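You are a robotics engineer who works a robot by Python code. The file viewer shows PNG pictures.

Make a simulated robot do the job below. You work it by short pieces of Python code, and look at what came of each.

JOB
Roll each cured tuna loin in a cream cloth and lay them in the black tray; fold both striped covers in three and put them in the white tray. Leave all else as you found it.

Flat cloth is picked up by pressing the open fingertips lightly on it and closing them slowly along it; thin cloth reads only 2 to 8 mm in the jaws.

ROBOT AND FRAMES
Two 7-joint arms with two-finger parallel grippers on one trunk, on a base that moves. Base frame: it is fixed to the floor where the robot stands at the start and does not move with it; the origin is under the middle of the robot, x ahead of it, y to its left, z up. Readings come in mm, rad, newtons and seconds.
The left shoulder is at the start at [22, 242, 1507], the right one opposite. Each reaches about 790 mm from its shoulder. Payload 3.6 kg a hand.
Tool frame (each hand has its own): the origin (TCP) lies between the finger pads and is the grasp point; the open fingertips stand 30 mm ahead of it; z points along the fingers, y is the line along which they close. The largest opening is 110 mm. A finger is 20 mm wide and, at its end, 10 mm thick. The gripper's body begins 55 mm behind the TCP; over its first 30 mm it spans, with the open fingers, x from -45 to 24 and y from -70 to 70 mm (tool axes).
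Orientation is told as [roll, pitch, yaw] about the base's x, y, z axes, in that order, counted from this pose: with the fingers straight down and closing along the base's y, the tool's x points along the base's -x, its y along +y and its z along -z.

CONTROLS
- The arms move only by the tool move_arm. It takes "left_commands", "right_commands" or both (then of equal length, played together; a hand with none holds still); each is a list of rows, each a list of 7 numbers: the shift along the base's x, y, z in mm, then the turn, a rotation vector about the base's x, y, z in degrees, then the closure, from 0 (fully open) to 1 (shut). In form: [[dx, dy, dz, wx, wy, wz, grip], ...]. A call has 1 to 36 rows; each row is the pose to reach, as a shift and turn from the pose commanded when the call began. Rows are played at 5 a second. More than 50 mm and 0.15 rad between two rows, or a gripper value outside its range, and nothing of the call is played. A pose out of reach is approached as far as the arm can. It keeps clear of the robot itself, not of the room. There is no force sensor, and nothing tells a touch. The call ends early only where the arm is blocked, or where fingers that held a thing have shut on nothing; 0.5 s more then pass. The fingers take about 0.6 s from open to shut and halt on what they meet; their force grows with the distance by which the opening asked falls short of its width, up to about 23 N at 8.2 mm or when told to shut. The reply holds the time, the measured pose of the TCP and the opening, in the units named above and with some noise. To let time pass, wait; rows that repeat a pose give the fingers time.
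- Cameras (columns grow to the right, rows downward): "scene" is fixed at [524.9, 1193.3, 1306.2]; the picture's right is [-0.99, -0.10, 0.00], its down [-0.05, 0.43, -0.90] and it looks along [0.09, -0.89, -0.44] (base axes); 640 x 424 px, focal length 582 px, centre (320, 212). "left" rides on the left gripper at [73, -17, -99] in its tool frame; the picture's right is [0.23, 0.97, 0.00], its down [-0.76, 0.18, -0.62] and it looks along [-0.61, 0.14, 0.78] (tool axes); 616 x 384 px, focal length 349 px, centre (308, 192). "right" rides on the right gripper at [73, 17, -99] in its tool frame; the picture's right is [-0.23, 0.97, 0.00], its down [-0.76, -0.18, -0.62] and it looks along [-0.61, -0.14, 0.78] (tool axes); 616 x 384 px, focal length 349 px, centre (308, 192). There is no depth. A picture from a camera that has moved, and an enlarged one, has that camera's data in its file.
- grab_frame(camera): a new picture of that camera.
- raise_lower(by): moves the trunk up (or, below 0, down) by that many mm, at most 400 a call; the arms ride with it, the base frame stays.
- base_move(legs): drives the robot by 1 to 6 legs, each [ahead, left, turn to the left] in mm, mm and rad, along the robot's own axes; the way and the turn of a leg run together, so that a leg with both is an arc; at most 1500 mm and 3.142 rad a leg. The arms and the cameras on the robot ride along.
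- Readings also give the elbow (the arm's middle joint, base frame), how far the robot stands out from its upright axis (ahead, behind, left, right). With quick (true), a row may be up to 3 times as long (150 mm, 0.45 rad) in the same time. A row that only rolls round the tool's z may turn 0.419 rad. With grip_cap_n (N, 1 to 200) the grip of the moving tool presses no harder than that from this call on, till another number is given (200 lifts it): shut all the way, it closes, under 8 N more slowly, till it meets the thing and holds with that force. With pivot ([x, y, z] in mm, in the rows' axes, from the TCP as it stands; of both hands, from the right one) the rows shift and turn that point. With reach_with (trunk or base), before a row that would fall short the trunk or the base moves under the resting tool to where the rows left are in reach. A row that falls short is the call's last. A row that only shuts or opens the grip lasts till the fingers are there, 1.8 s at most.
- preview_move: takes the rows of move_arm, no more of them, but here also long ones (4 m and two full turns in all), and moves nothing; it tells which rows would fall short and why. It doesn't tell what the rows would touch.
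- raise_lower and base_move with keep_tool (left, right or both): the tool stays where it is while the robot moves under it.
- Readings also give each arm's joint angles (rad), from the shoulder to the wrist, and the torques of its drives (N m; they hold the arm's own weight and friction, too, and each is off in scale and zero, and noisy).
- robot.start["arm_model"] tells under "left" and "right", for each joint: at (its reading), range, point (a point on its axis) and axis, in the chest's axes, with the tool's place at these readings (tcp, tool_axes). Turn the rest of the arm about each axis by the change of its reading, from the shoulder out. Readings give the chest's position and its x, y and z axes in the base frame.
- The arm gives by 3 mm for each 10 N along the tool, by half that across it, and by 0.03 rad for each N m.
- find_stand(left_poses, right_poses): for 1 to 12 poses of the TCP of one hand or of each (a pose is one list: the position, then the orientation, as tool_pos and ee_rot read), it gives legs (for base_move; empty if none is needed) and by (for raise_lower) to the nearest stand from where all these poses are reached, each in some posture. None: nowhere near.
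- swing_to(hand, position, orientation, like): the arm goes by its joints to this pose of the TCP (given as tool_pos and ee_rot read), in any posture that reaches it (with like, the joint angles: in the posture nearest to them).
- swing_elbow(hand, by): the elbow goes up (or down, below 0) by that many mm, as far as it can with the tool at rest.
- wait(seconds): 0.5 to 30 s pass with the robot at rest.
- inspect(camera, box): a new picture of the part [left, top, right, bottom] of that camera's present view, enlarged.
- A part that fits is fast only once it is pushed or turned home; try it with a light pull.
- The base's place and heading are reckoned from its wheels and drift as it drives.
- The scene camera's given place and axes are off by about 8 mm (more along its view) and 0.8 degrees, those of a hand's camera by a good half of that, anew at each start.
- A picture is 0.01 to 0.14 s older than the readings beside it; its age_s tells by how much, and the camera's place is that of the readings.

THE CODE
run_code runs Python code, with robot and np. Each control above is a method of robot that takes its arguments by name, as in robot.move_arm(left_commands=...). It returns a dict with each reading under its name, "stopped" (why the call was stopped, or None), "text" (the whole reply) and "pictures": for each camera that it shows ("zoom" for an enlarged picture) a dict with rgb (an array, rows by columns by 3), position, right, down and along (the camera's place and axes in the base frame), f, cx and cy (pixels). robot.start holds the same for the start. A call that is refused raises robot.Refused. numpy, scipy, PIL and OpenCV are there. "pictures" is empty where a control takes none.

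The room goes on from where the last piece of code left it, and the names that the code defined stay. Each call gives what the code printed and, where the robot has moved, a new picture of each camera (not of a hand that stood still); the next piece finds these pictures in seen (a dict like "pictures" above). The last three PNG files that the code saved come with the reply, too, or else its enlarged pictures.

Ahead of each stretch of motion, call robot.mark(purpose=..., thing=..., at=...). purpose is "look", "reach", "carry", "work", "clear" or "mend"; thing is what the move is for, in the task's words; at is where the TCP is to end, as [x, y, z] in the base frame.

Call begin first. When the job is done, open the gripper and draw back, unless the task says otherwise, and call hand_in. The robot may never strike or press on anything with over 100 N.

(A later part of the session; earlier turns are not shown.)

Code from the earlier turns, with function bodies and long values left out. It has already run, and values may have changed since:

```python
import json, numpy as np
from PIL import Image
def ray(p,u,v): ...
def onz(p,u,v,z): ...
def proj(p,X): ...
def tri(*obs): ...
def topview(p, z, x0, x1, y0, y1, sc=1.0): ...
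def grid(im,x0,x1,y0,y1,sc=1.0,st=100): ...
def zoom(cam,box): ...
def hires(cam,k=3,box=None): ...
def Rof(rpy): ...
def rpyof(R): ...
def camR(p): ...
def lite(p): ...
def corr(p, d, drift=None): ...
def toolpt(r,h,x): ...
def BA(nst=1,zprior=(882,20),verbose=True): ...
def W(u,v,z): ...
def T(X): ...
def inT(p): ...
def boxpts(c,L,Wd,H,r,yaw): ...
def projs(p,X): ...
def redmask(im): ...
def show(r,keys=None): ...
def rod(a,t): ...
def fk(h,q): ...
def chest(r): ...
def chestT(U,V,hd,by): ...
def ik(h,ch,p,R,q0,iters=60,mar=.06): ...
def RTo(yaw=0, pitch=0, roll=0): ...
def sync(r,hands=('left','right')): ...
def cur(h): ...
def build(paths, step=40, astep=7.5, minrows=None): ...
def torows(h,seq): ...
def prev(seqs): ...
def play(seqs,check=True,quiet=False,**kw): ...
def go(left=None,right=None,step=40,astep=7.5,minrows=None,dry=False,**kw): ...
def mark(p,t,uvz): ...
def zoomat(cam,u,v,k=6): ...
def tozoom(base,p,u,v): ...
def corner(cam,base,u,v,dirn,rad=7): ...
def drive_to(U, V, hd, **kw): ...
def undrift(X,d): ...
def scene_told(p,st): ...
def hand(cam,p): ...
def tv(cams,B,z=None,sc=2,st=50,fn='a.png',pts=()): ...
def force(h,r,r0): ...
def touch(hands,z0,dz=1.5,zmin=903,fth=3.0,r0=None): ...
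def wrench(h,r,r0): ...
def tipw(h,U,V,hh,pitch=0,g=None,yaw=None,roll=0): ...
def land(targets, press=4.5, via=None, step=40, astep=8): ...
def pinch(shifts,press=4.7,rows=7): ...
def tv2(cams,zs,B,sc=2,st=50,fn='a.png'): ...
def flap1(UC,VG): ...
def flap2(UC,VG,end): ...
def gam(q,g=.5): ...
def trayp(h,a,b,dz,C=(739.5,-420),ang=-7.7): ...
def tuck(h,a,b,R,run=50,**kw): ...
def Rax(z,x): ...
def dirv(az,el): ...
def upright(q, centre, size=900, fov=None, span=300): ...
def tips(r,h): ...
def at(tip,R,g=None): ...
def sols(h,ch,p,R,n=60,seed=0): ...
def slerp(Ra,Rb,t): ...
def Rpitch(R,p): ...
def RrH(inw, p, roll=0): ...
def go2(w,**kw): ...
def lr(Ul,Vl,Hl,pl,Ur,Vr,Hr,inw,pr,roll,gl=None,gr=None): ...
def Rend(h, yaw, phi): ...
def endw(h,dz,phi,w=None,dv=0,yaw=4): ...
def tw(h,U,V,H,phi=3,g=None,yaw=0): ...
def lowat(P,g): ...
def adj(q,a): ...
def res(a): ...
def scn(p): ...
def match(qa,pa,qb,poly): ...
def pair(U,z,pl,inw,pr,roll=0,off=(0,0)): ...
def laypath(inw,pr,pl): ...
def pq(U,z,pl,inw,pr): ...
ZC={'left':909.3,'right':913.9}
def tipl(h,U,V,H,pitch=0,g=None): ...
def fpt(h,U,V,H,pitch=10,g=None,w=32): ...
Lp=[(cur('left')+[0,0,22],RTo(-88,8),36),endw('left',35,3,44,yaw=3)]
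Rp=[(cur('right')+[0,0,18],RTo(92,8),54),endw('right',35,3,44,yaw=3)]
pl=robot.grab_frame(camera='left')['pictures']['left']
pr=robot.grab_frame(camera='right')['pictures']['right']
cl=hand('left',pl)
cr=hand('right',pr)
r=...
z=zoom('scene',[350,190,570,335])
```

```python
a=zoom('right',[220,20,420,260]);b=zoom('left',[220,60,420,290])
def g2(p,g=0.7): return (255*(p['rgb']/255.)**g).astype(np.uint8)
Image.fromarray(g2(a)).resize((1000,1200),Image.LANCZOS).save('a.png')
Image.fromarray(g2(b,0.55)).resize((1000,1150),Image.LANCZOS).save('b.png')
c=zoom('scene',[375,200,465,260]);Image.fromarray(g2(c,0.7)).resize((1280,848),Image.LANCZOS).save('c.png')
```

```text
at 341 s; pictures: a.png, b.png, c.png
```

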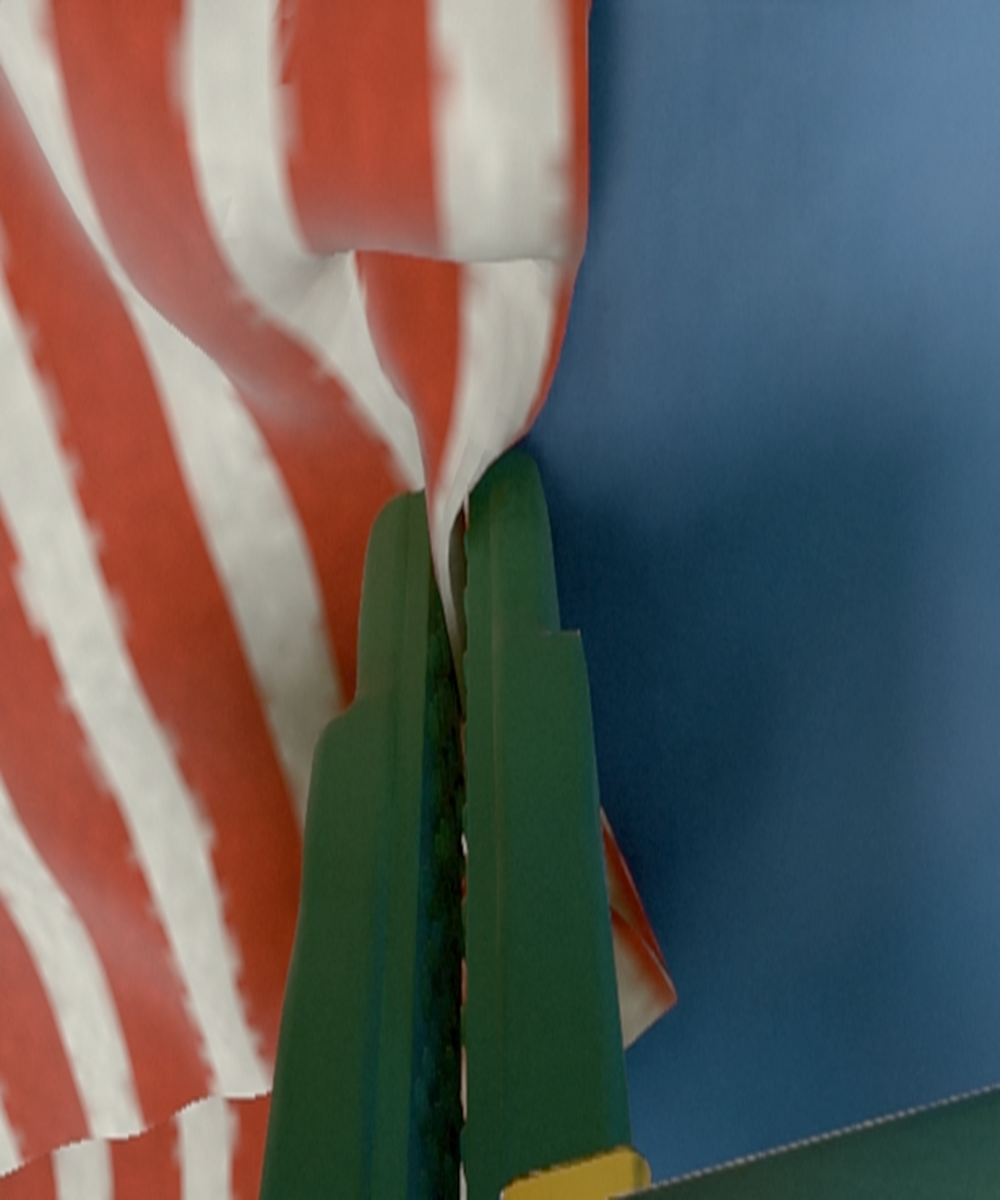

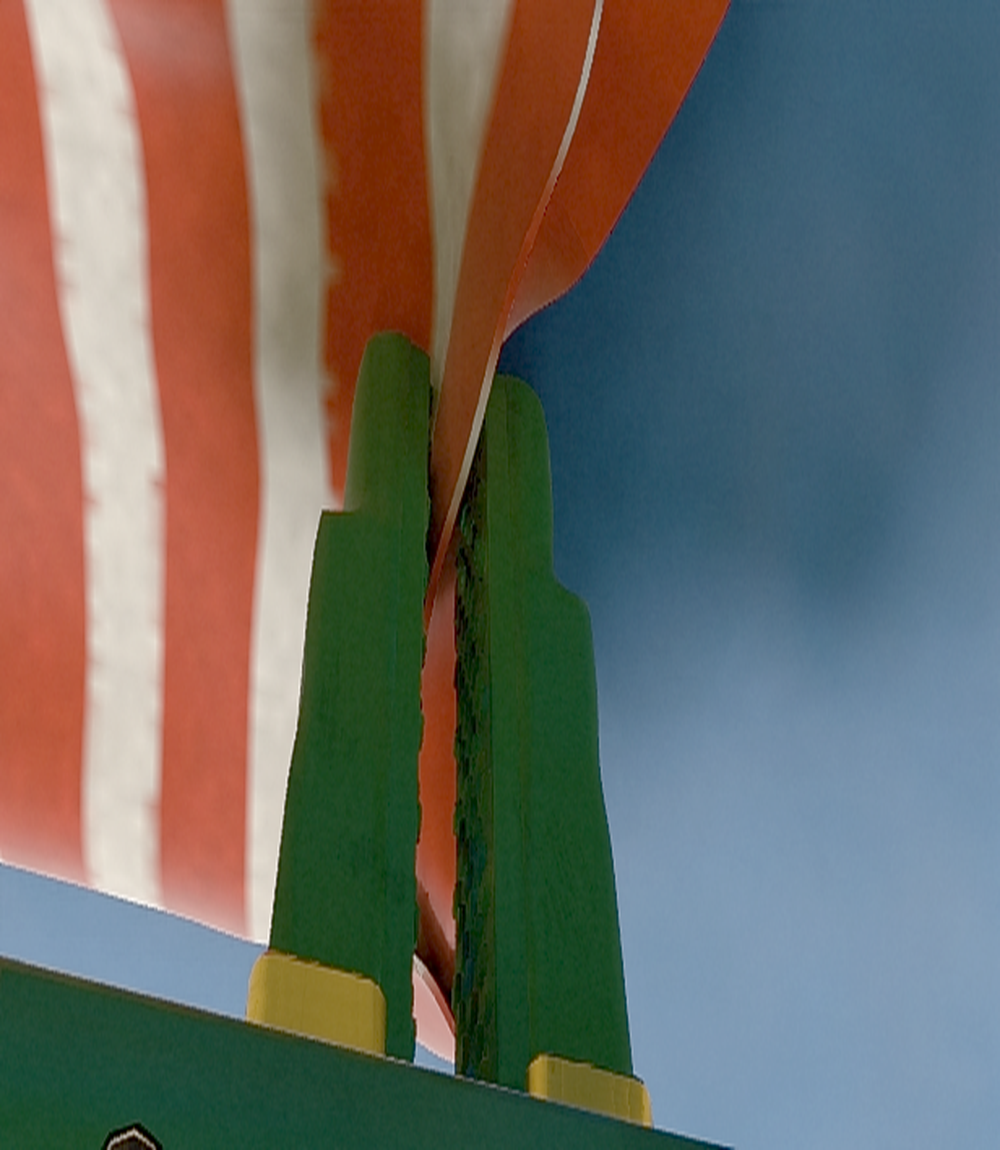

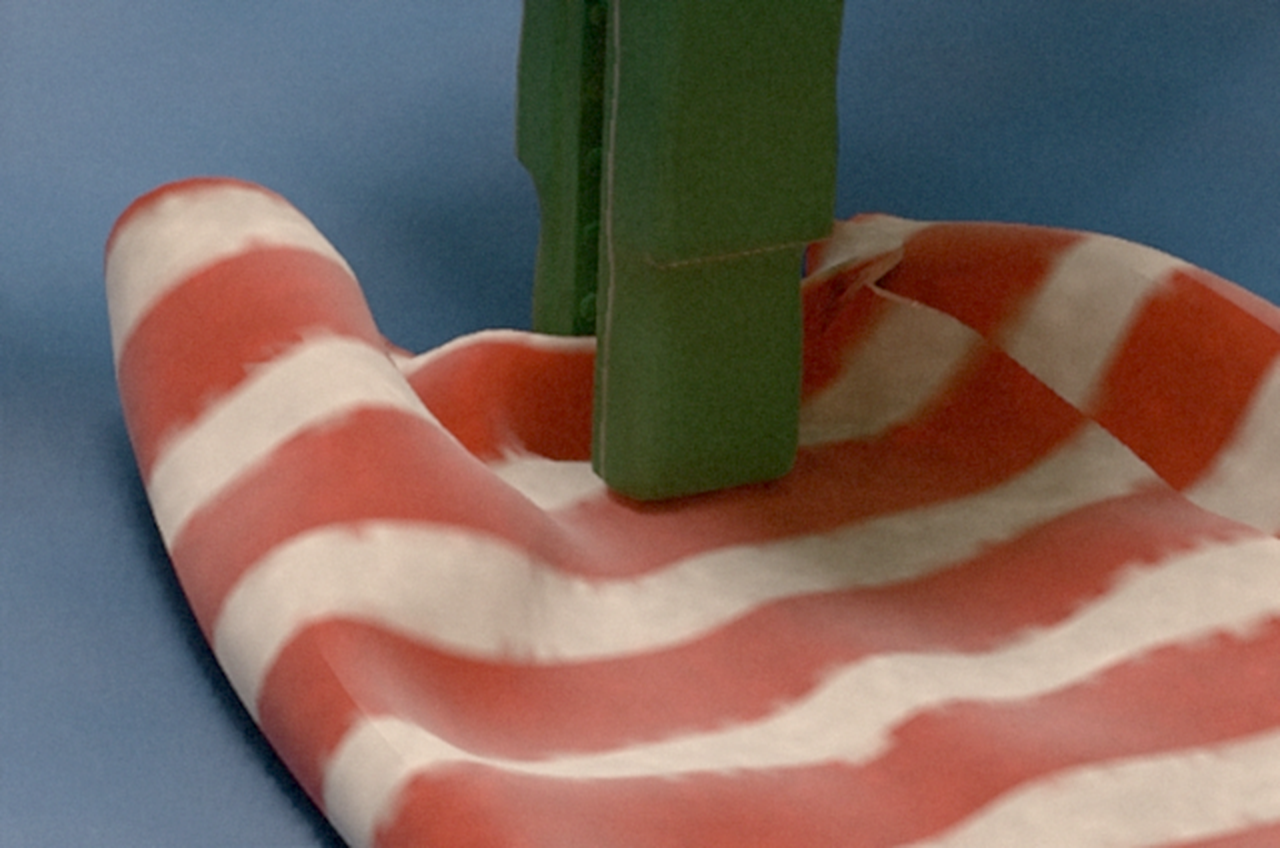

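```python
mark('carry','red striped cover (folded) to the white tray',(552,922,930))
r=go(**{h:[endw(h,24,5,None,dv=-17,yaw=3)] for h in('left','right')},step=9)
z=zoom('scene',[350,170,570,315]);Image.fromarray(g2(z,0.8)).resize((1320,870),Image.LANCZOS).save('a.png')
```

```text
t 342.6 stopped None
l: UVz[564.2, 387.2, 934.1] rpyT[-4.6, 0.3, 2.9] w6.7 elb[466.0, 651.0, 1235.0] q[1.49, 0.7, -1.91, 1.91, 1.69, -1.33, 1.72]
r: UVz[577.2, 186.2, 937.4] rpyT[-4.9, 0.0, -177.3] w3.5 elb[377.0, -11.0, 1024.0] q[0.6, 0.06, -0.7, 1.68, 2.57, 2.59, -0.29]
base UV [161. 231.] hd -0.019 chest [ 187.  235. 1285.] trunk [-398.0, 365.0]
at 343 s; pictures: scene, right, left, a.png
```

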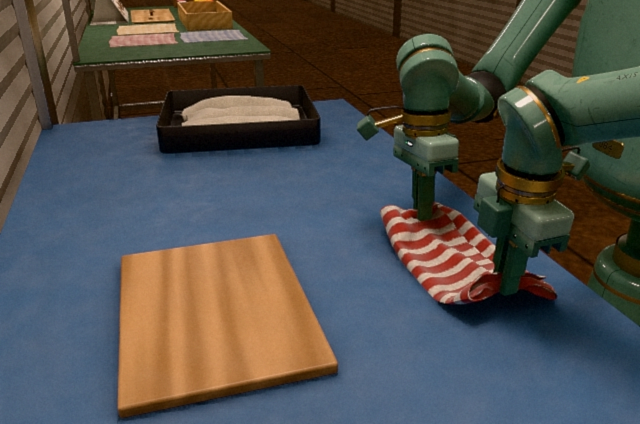

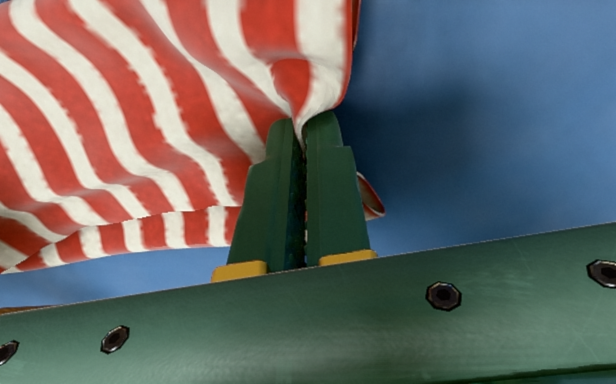

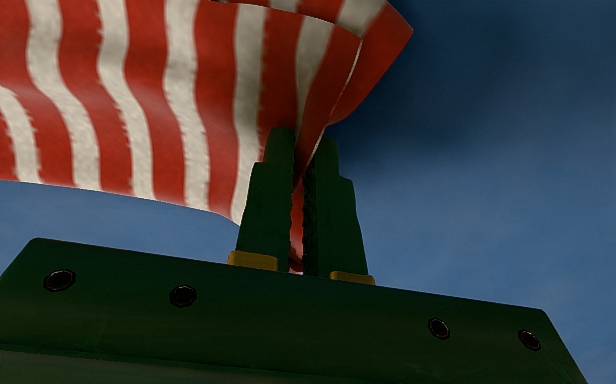

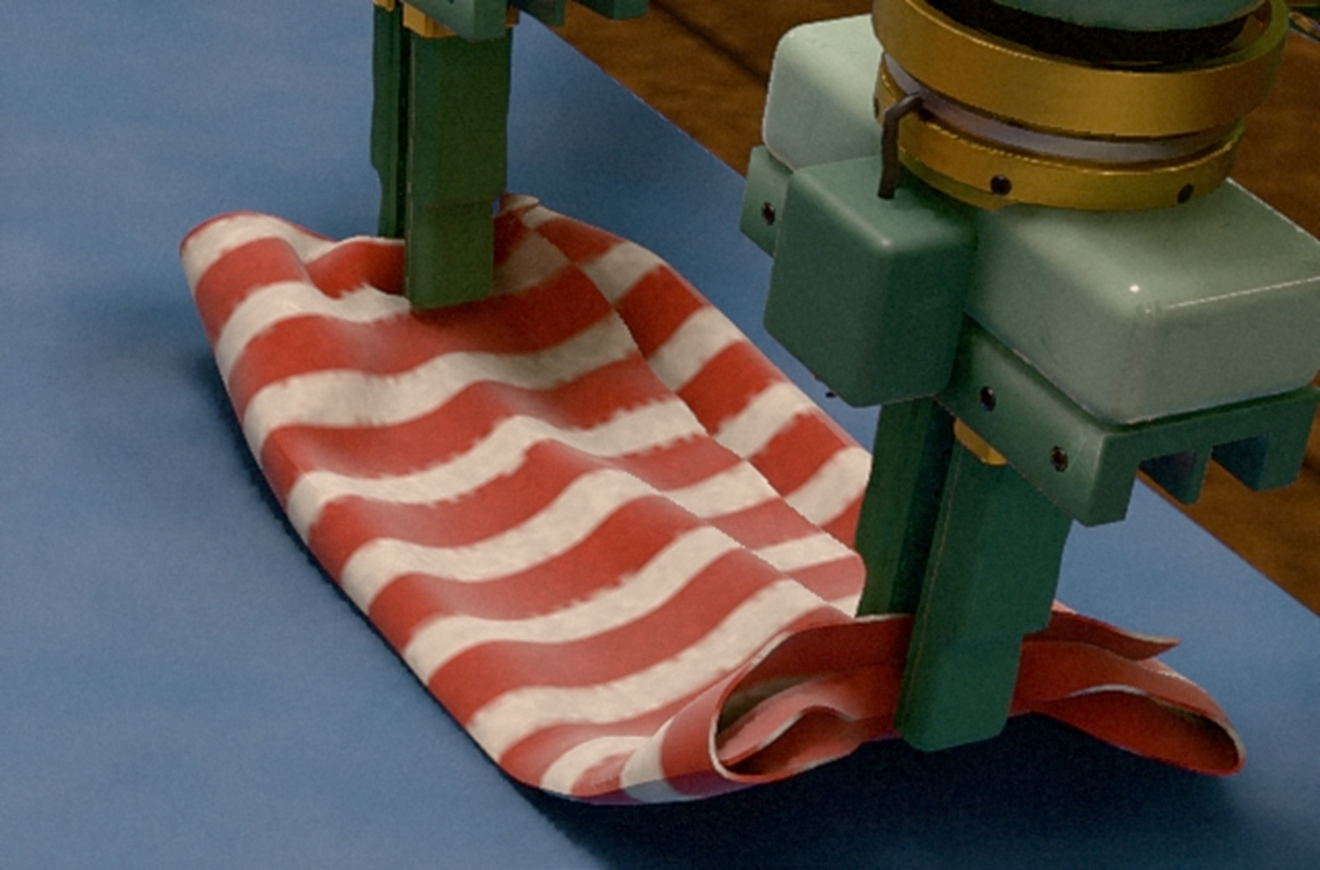

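```python
Lp=[at((563,383,945),Rend('left',2,6)),at((545,366,1005),Rend('left',0,6))]
Rp=[at((571,192,948),Rend('right',2,6)),at((545,175,1008),Rend('right',0,6))]
r=go(left=Lp,right=Rp,step=[14,22])
z=zoom('scene',[330,100,590,300]);Image.fromarray(g2(z,0.8)).resize((1300,1000),Image.LANCZOS).save('a.png')
```

```text
t 344.5 stopped None
l: UVz[544.5, 368.6, 1035.3] rpyT[-6.0, 0.0, 0.0] w6.7 elb[466.0, 659.0, 1293.0] q[1.71, 0.73, -1.86, 2.1, 1.94, -1.47, 1.81]
r: UVz[544.3, 171.8, 1038.0] rpyT[-6.2, -0.2, 179.7] w3.5 elb[432.0, -71.0, 1081.0] q[0.86, 0.26, -0.86, 1.97, 2.79, 2.89, -0.09]
base UV [161. 231.] hd -0.019 chest [ 187.  234. 1285.] trunk [-398.0, 365.0]
at 345 s; pictures: scene, right, left, a.png
```

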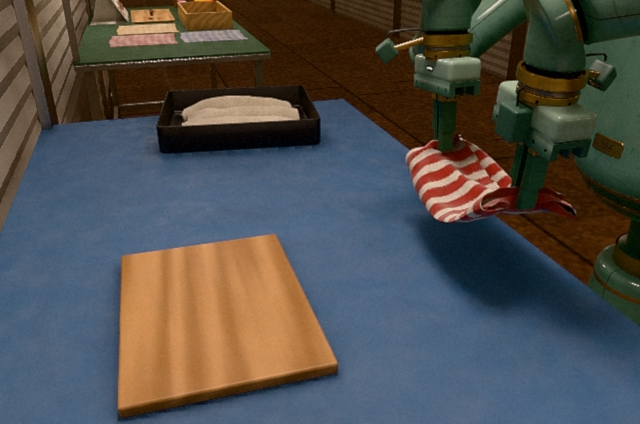

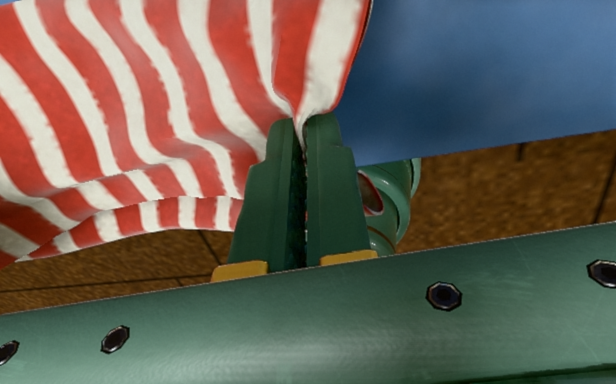

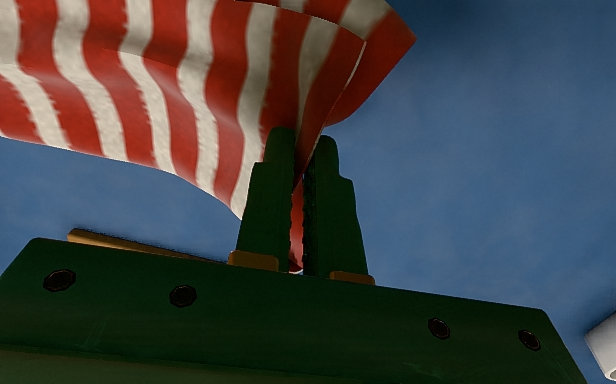

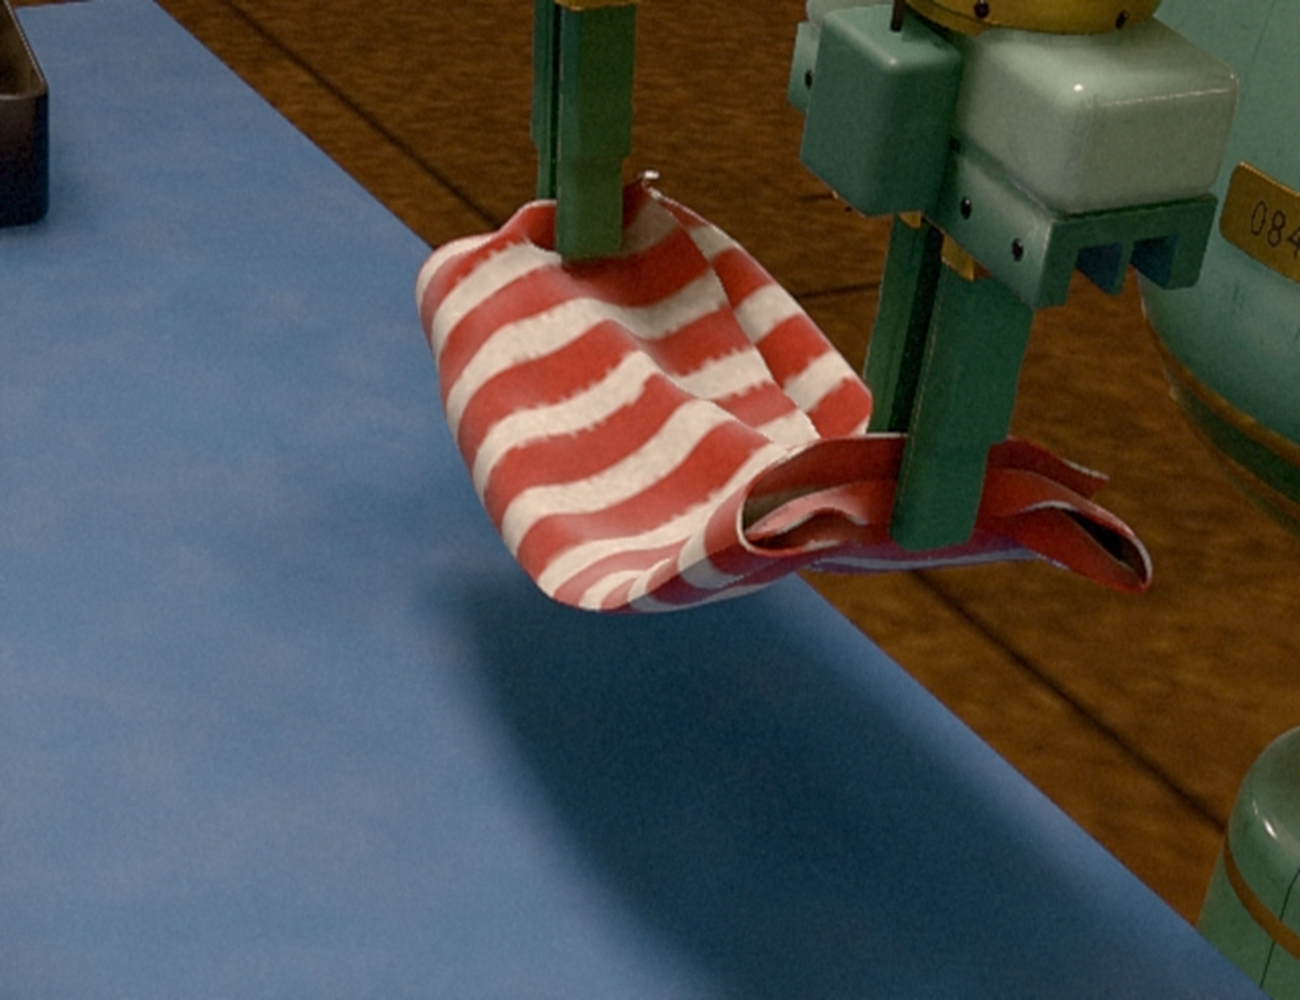

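```python
r=drive_to(180,886,-0.02)
```

```text
t 348.7 stopped None
l: UVz[557.1, 1012.4, 1034.7] rpyT[-6.0, -0.0, 0.1] w6.7 elb[478.0, 1302.0, 1293.0] q[1.71, 0.73, -1.86, 2.1, 1.93, -1.46, 1.81]
r: UVz[557.7, 815.5, 1037.9] rpyT[-6.1, -0.2, 179.9] w3.5 elb[445.0, 572.0, 1080.0] q[0.86, 0.26, -0.86, 1.96, 2.78, 2.88, -0.1]
base UV [173. 876.] hd -0.018 chest [ 200.  877. 1285.] trunk [-399.0, 364.0]
at 349 s; pictures: scene, right, left
```

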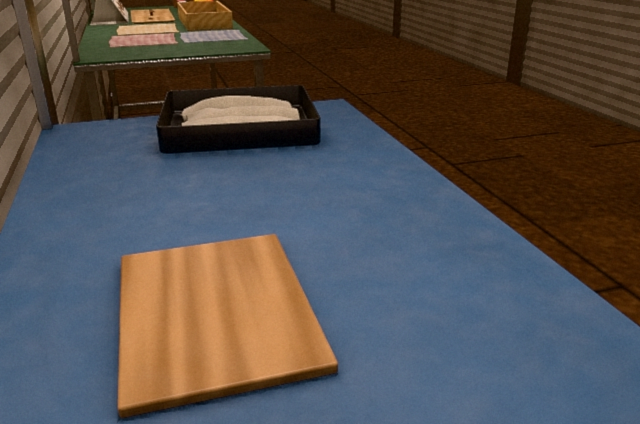

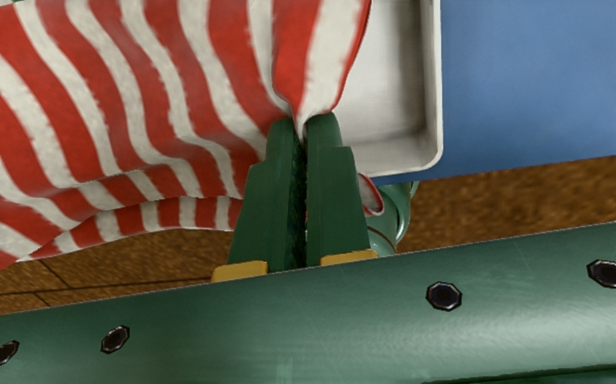

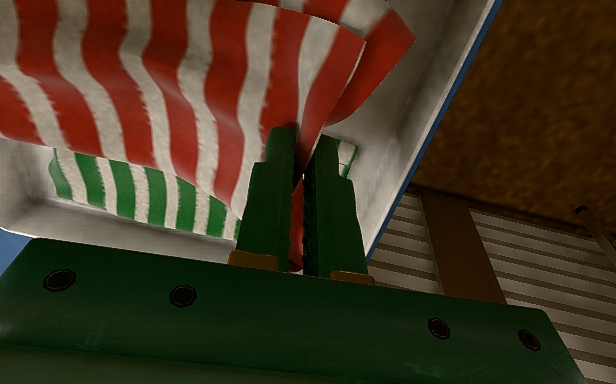

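```python
pl=robot.grab_frame(camera='left')['pictures']['left'];pr=robot.grab_frame(camera='right')['pictures']['right']
cl=hand('left',pl);cr=hand('right',pr)
tv2([cl,cr],[935,938],(440,800,720,1120),sc=2,fn='a.png')
tv2([cl,cr],[888,888],(440,800,720,1120),sc=2,fn='b.png')
# overhang of the held strip
for nm,c,(x,y) in (('L near corner',cl,(415,39)),('R near corner',cr,(384,210))):
    print(nm,[onz(c,x,y,zz).round(0) for zz in (995,1005,1015)])
```

```text
L near corner [array([ 504., 1041.,  995.]), array([ 502., 1038., 1005.]), array([ 500., 1036., 1015.])]
R near corner [array([503., 794., 995.]), array([ 512.,  794., 1005.]), array([ 521.,  793., 1015.])]
at 349 s; pictures: a.png, b.png
```

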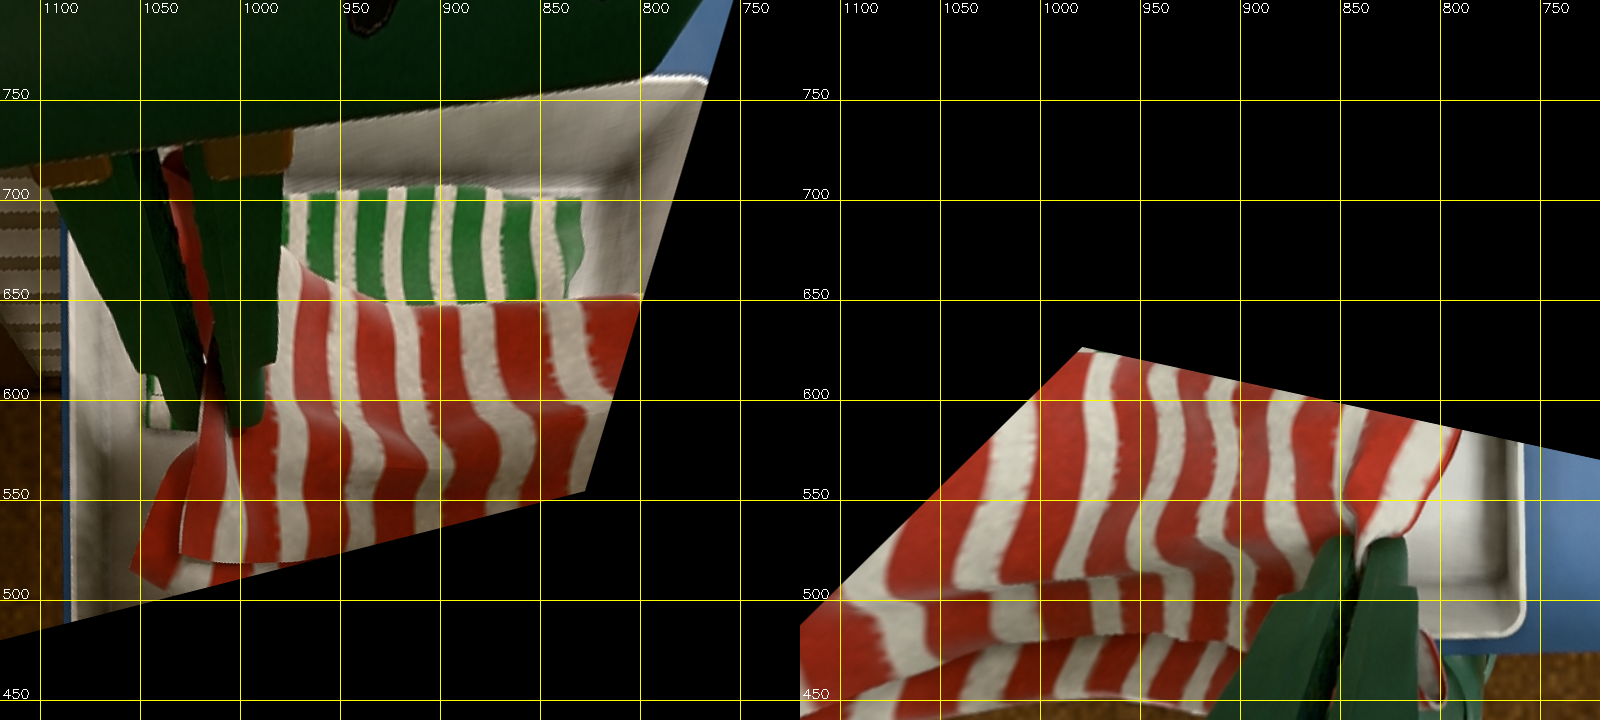

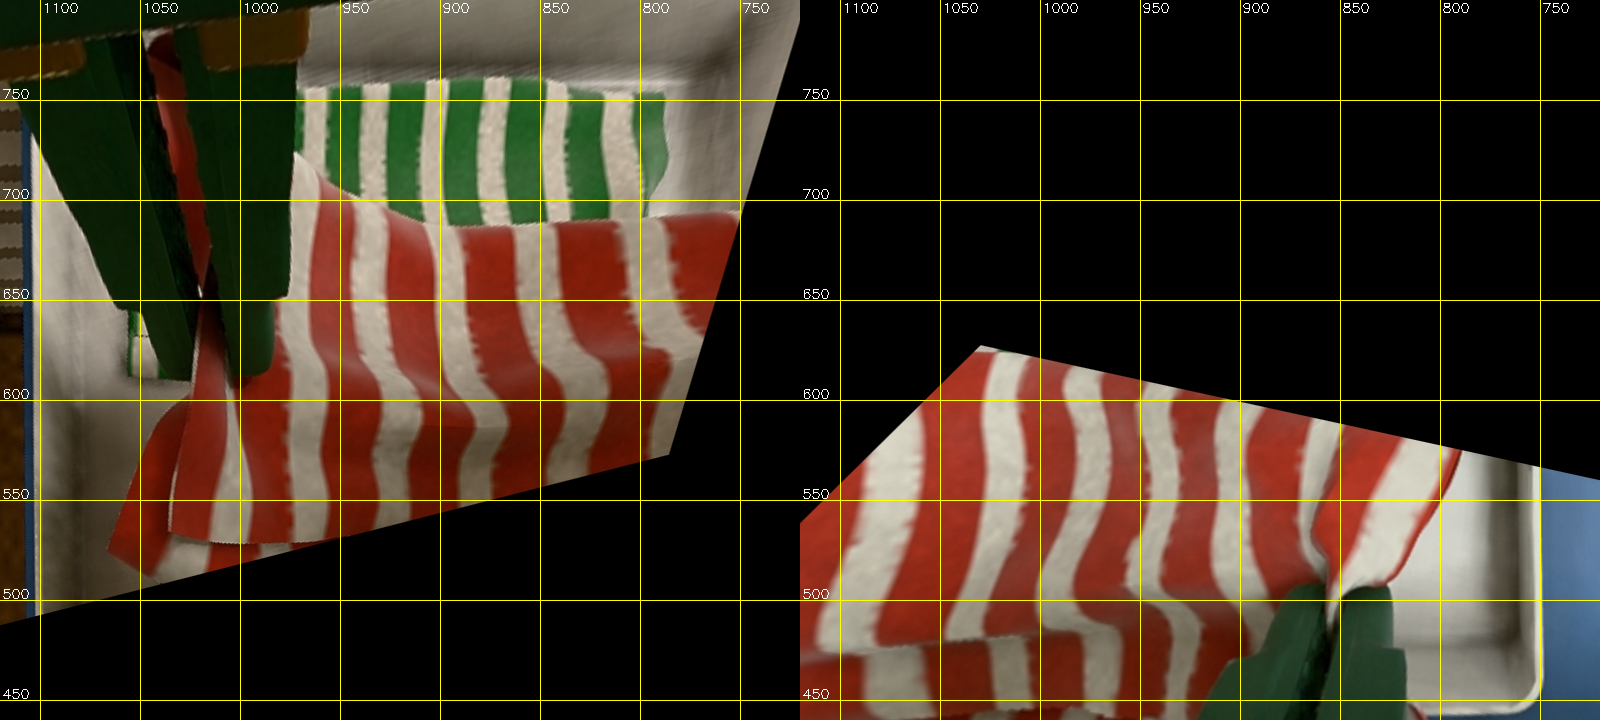

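```python
ZC.update(left=909.7,right=913.5)
mark('carry','red striped cover (folded) into the white tray',tw('left',559,1019,18,3)[0])
r=go(left=[tw('left',560,1017,85,6),tw('left',560,1018,42,4)],right=[tw('right',560,826,85,6),tw('right',560,825,42,4)],step=[20,14])
```

```text
t 350.5 stopped None
l: UVz[559.9, 1019.5, 951.4] rpyT[-4.1, -0.2, 0.2] w6.7 elb[481.0, 1292.0, 1244.0] q[1.52, 0.7, -1.91, 2.0, 1.7, -1.38, 1.78]
r: UVz[560.2, 822.4, 955.1] rpyT[-4.1, 0.0, -179.9] w3.5 elb[398.0, 596.0, 1032.0] q[0.64, 0.18, -0.82, 1.84, 2.66, 2.66, -0.11]
base UV [173. 875.] hd -0.018 chest [ 201.  877. 1285.] trunk [-399.0, 364.0]
at 351 s; pictures: scene, right, left
```

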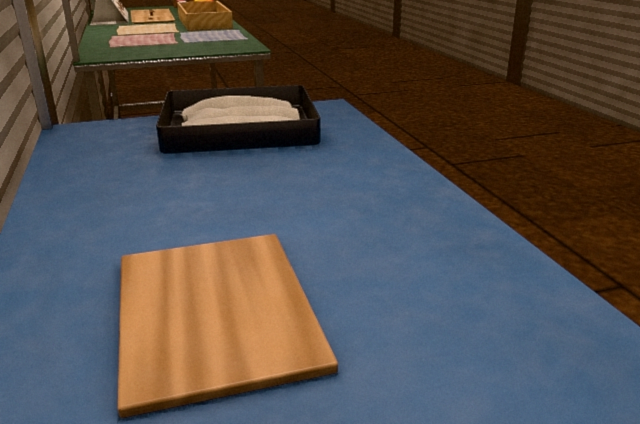

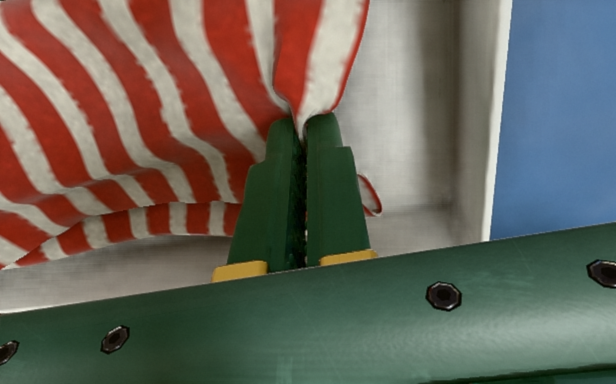

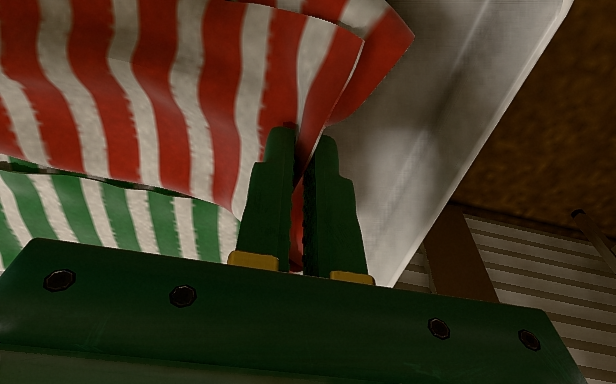

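```python
pl=robot.grab_frame(camera='left')['pictures']['left'];pr=robot.grab_frame(camera='right')['pictures']['right']
cl=hand('left',pl);cr=hand('right',pr)
tv2([cl,cr],[890,890],(440,800,720,1120),sc=2,fn='a.png')
Image.fromarray(np.vstack([g2(pl,0.65),g2(pr,0.9)])).resize((1078,1344),Image.LANCZOS).save('b.png')
```

```text
at 351 s; pictures: a.png, b.png
```

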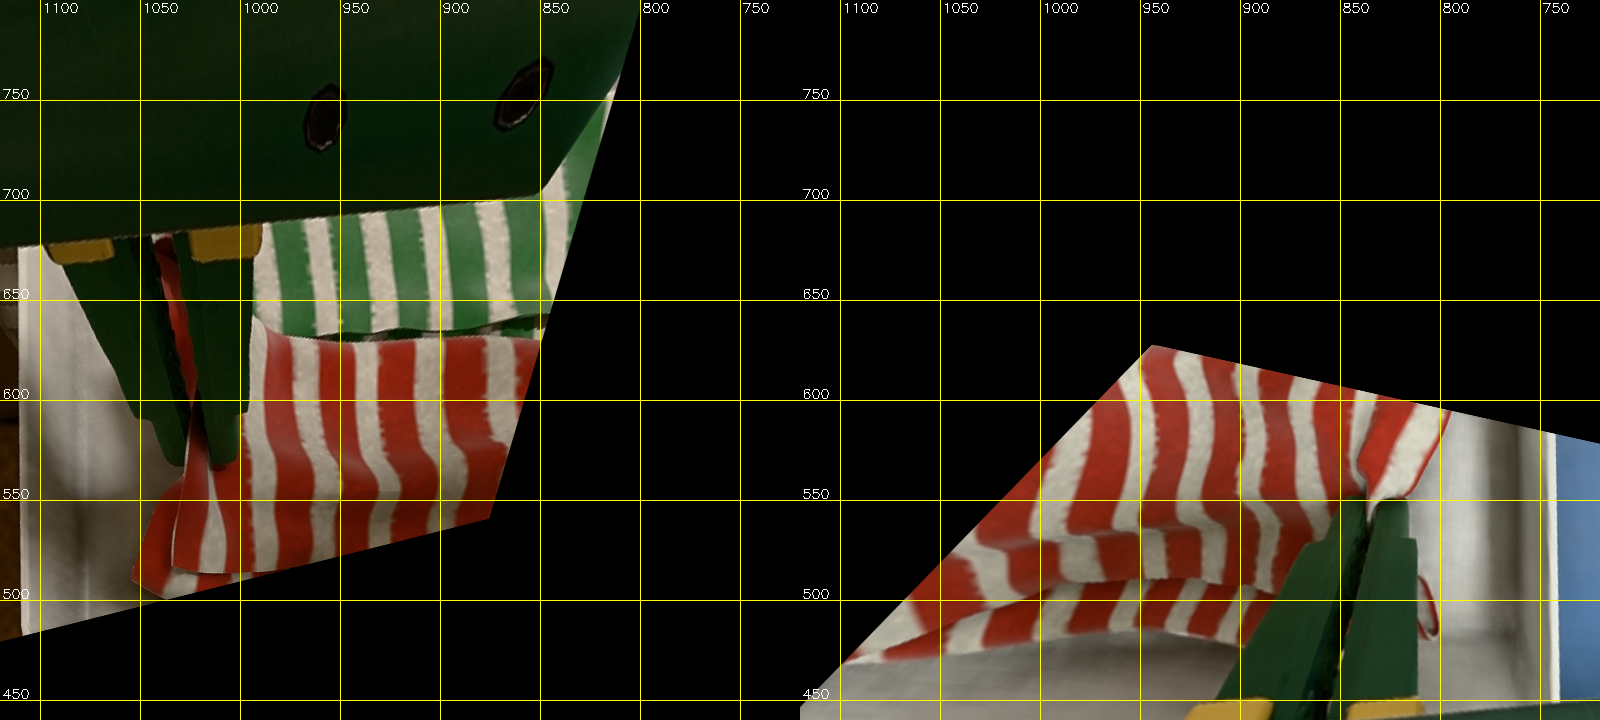

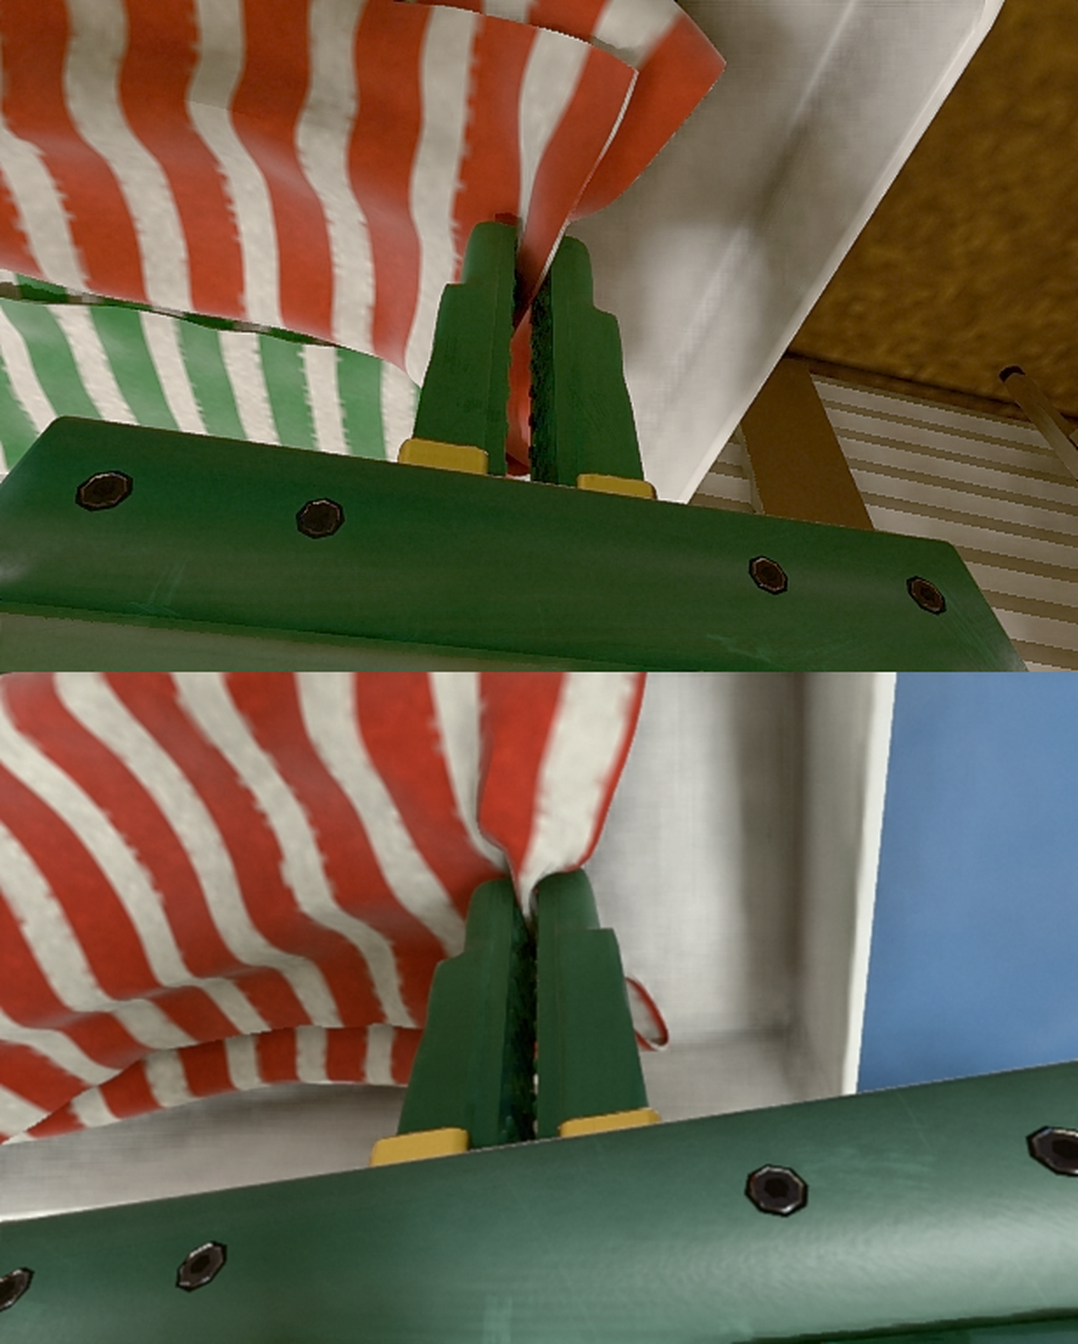

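```python
r=go(left=[tw('left',557,1020,17,3)],right=[tw('right',557,823,17,3)],step=9)
mark('clear','red striped cover in the white tray',tw('left',557,1035,17,3)[0])
r=go(left=[tw('left',557,1035,17,3,42)],right=[tw('right',557,808,17,3,42)],minrows=[5])
```

```text
t 351.5 stopped None
l: UVz[557.5, 1020.8, 926.4] rpyT[-2.9, -0.1, -0.0] w6.7 elb[483.0, 1286.0, 1230.0] q[1.48, 0.67, -1.93, 1.96, 1.64, -1.36, 1.77]
r: UVz[557.8, 821.0, 930.4] rpyT[-3.2, 0.1, -179.9] w3.5 elb[382.0, 602.0, 1020.0] q[0.57, 0.16, -0.81, 1.81, 2.64, 2.58, -0.11]
base UV [173. 875.] hd -0.018 chest [ 201.  876. 1285.] trunk [-399.0, 364.0]
t 353.0 stopped None
l: UVz[557.2, 1036.2, 926.8] rpyT[-2.9, 0.0, 0.0] w41.6 elb[474.0, 1298.0, 1231.0] q[1.48, 0.72, -1.93, 1.98, 1.64, -1.35, 1.74]
r: UVz[557.0, 806.2, 930.8] rpyT[-3.3, 0.0, -179.9] w41.6 elb[378.0, 591.0, 1020.0] q[0.56, 0.2, -0.78, 1.84, 2.65, 2.59, -0.13]
base UV [173. 875.] hd -0.018 chest [ 201.  877. 1285.] trunk [-399.0, 364.0]
at 353 s; pictures: scene, right, left
```

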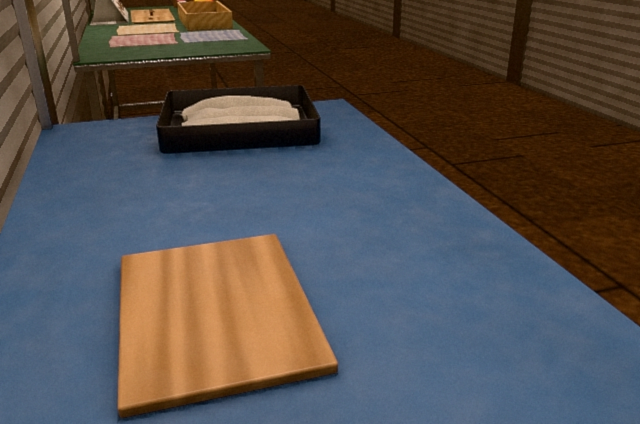

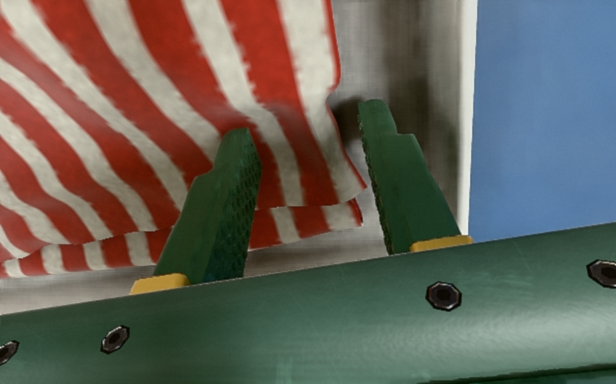

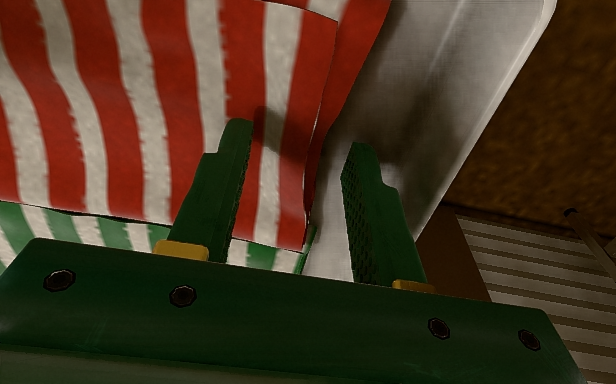

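```python
Lp=[tw('left',557,1035,80,3,42),tw('left',575,1045,215,3,90)]
Rp=[tw('right',557,808,80,3,42),tw('right',590,780,205,0,90)]
s=go(left=Lp,right=Rp,step=[25,40],dry=True)
```

```text
7 rows right hand would fall short: row 5, 6, 7 (row 5: joint 5, 6 at its end (1 is at the shoulder); short by 10.0 mm and 0.0 rad; another posture of the arm reaches the last pose; with reach_with the robot looks for a place from which the rows are in reach)
at 353 s; pictures: scene
```

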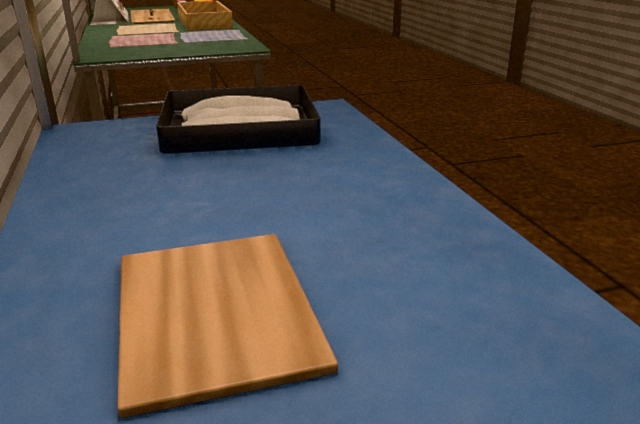

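```python
Lp=[tw('left',557,1035,80,3,42),((545,1000,1130),RTo(0,12,0),100)]
for pit in(-15,-22):
    Rp=[tw('right',557,808,80,3,42),((570,790,1130),RTo(180,pit,0),100)]
    s=go(left=Lp,right=Rp,step=[25,40],dry=True)
```

```text
7 rows right hand would fall short: row 7 (row 7: joint 5, 6 at its end (1 is at the shoulder); short by 42.0 mm and 0.07 rad; another posture of the arm reaches the last pose; with reach_with the robot looks for a place from which the rows are in reach)
7 rows every row is in reach
at 353 s; pictures: scene
```

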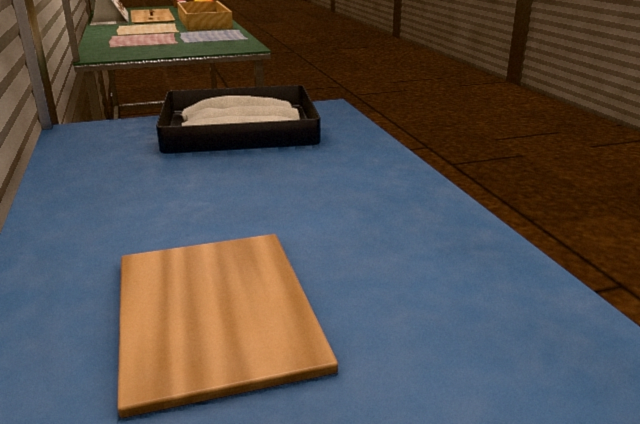

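```python
Lp=[tw('left',557,1035,80,3,42),((545,1020,1130),RTo(0,12,0),108)]
Rp=[tw('right',557,808,80,3,42),((570,790,1130),RTo(180,-22,0),108)]
mark('clear','red striped cover in the white tray',(545,1020,1130))
r=go(left=Lp,right=Rp,step=[25,40])
pl=robot.grab_frame(camera='left')['pictures']['left'];pr=robot.grab_frame(camera='right')['pictures']['right']
cl=hand('left',pl);cr=hand('right',pr)
tv2([cl,cr],[890,890],(440,800,720,1120),sc=2,fn='a.png')
Image.fromarray(np.vstack([g2(pl,0.7),g2(pr,0.9)])).resize((1078,1344),Image.LANCZOS).save('b.png')
```

```text
t 354.9 stopped None
l: UVz[545.3, 1019.8, 1130.1] rpyT[-0.2, 12.1, -0.1] w107.8 elb[477.0, 1285.0, 1362.0] q[1.98, 0.67, -1.86, 2.0, 2.52, -1.75, 1.79]
r: UVz[570.6, 790.0, 1129.9] rpyT[0.1, 22.0, -179.9] w107.8 elb[491.0, 534.0, 1171.0] q[1.21, 0.39, -1.05, 2.21, 2.81, 2.89, 0.12]
base UV [173. 875.] hd -0.018 chest [ 201.  877. 1285.] trunk [-399.0, 364.0]
at 355 s; pictures: scene, right, left, a.png, b.png
```

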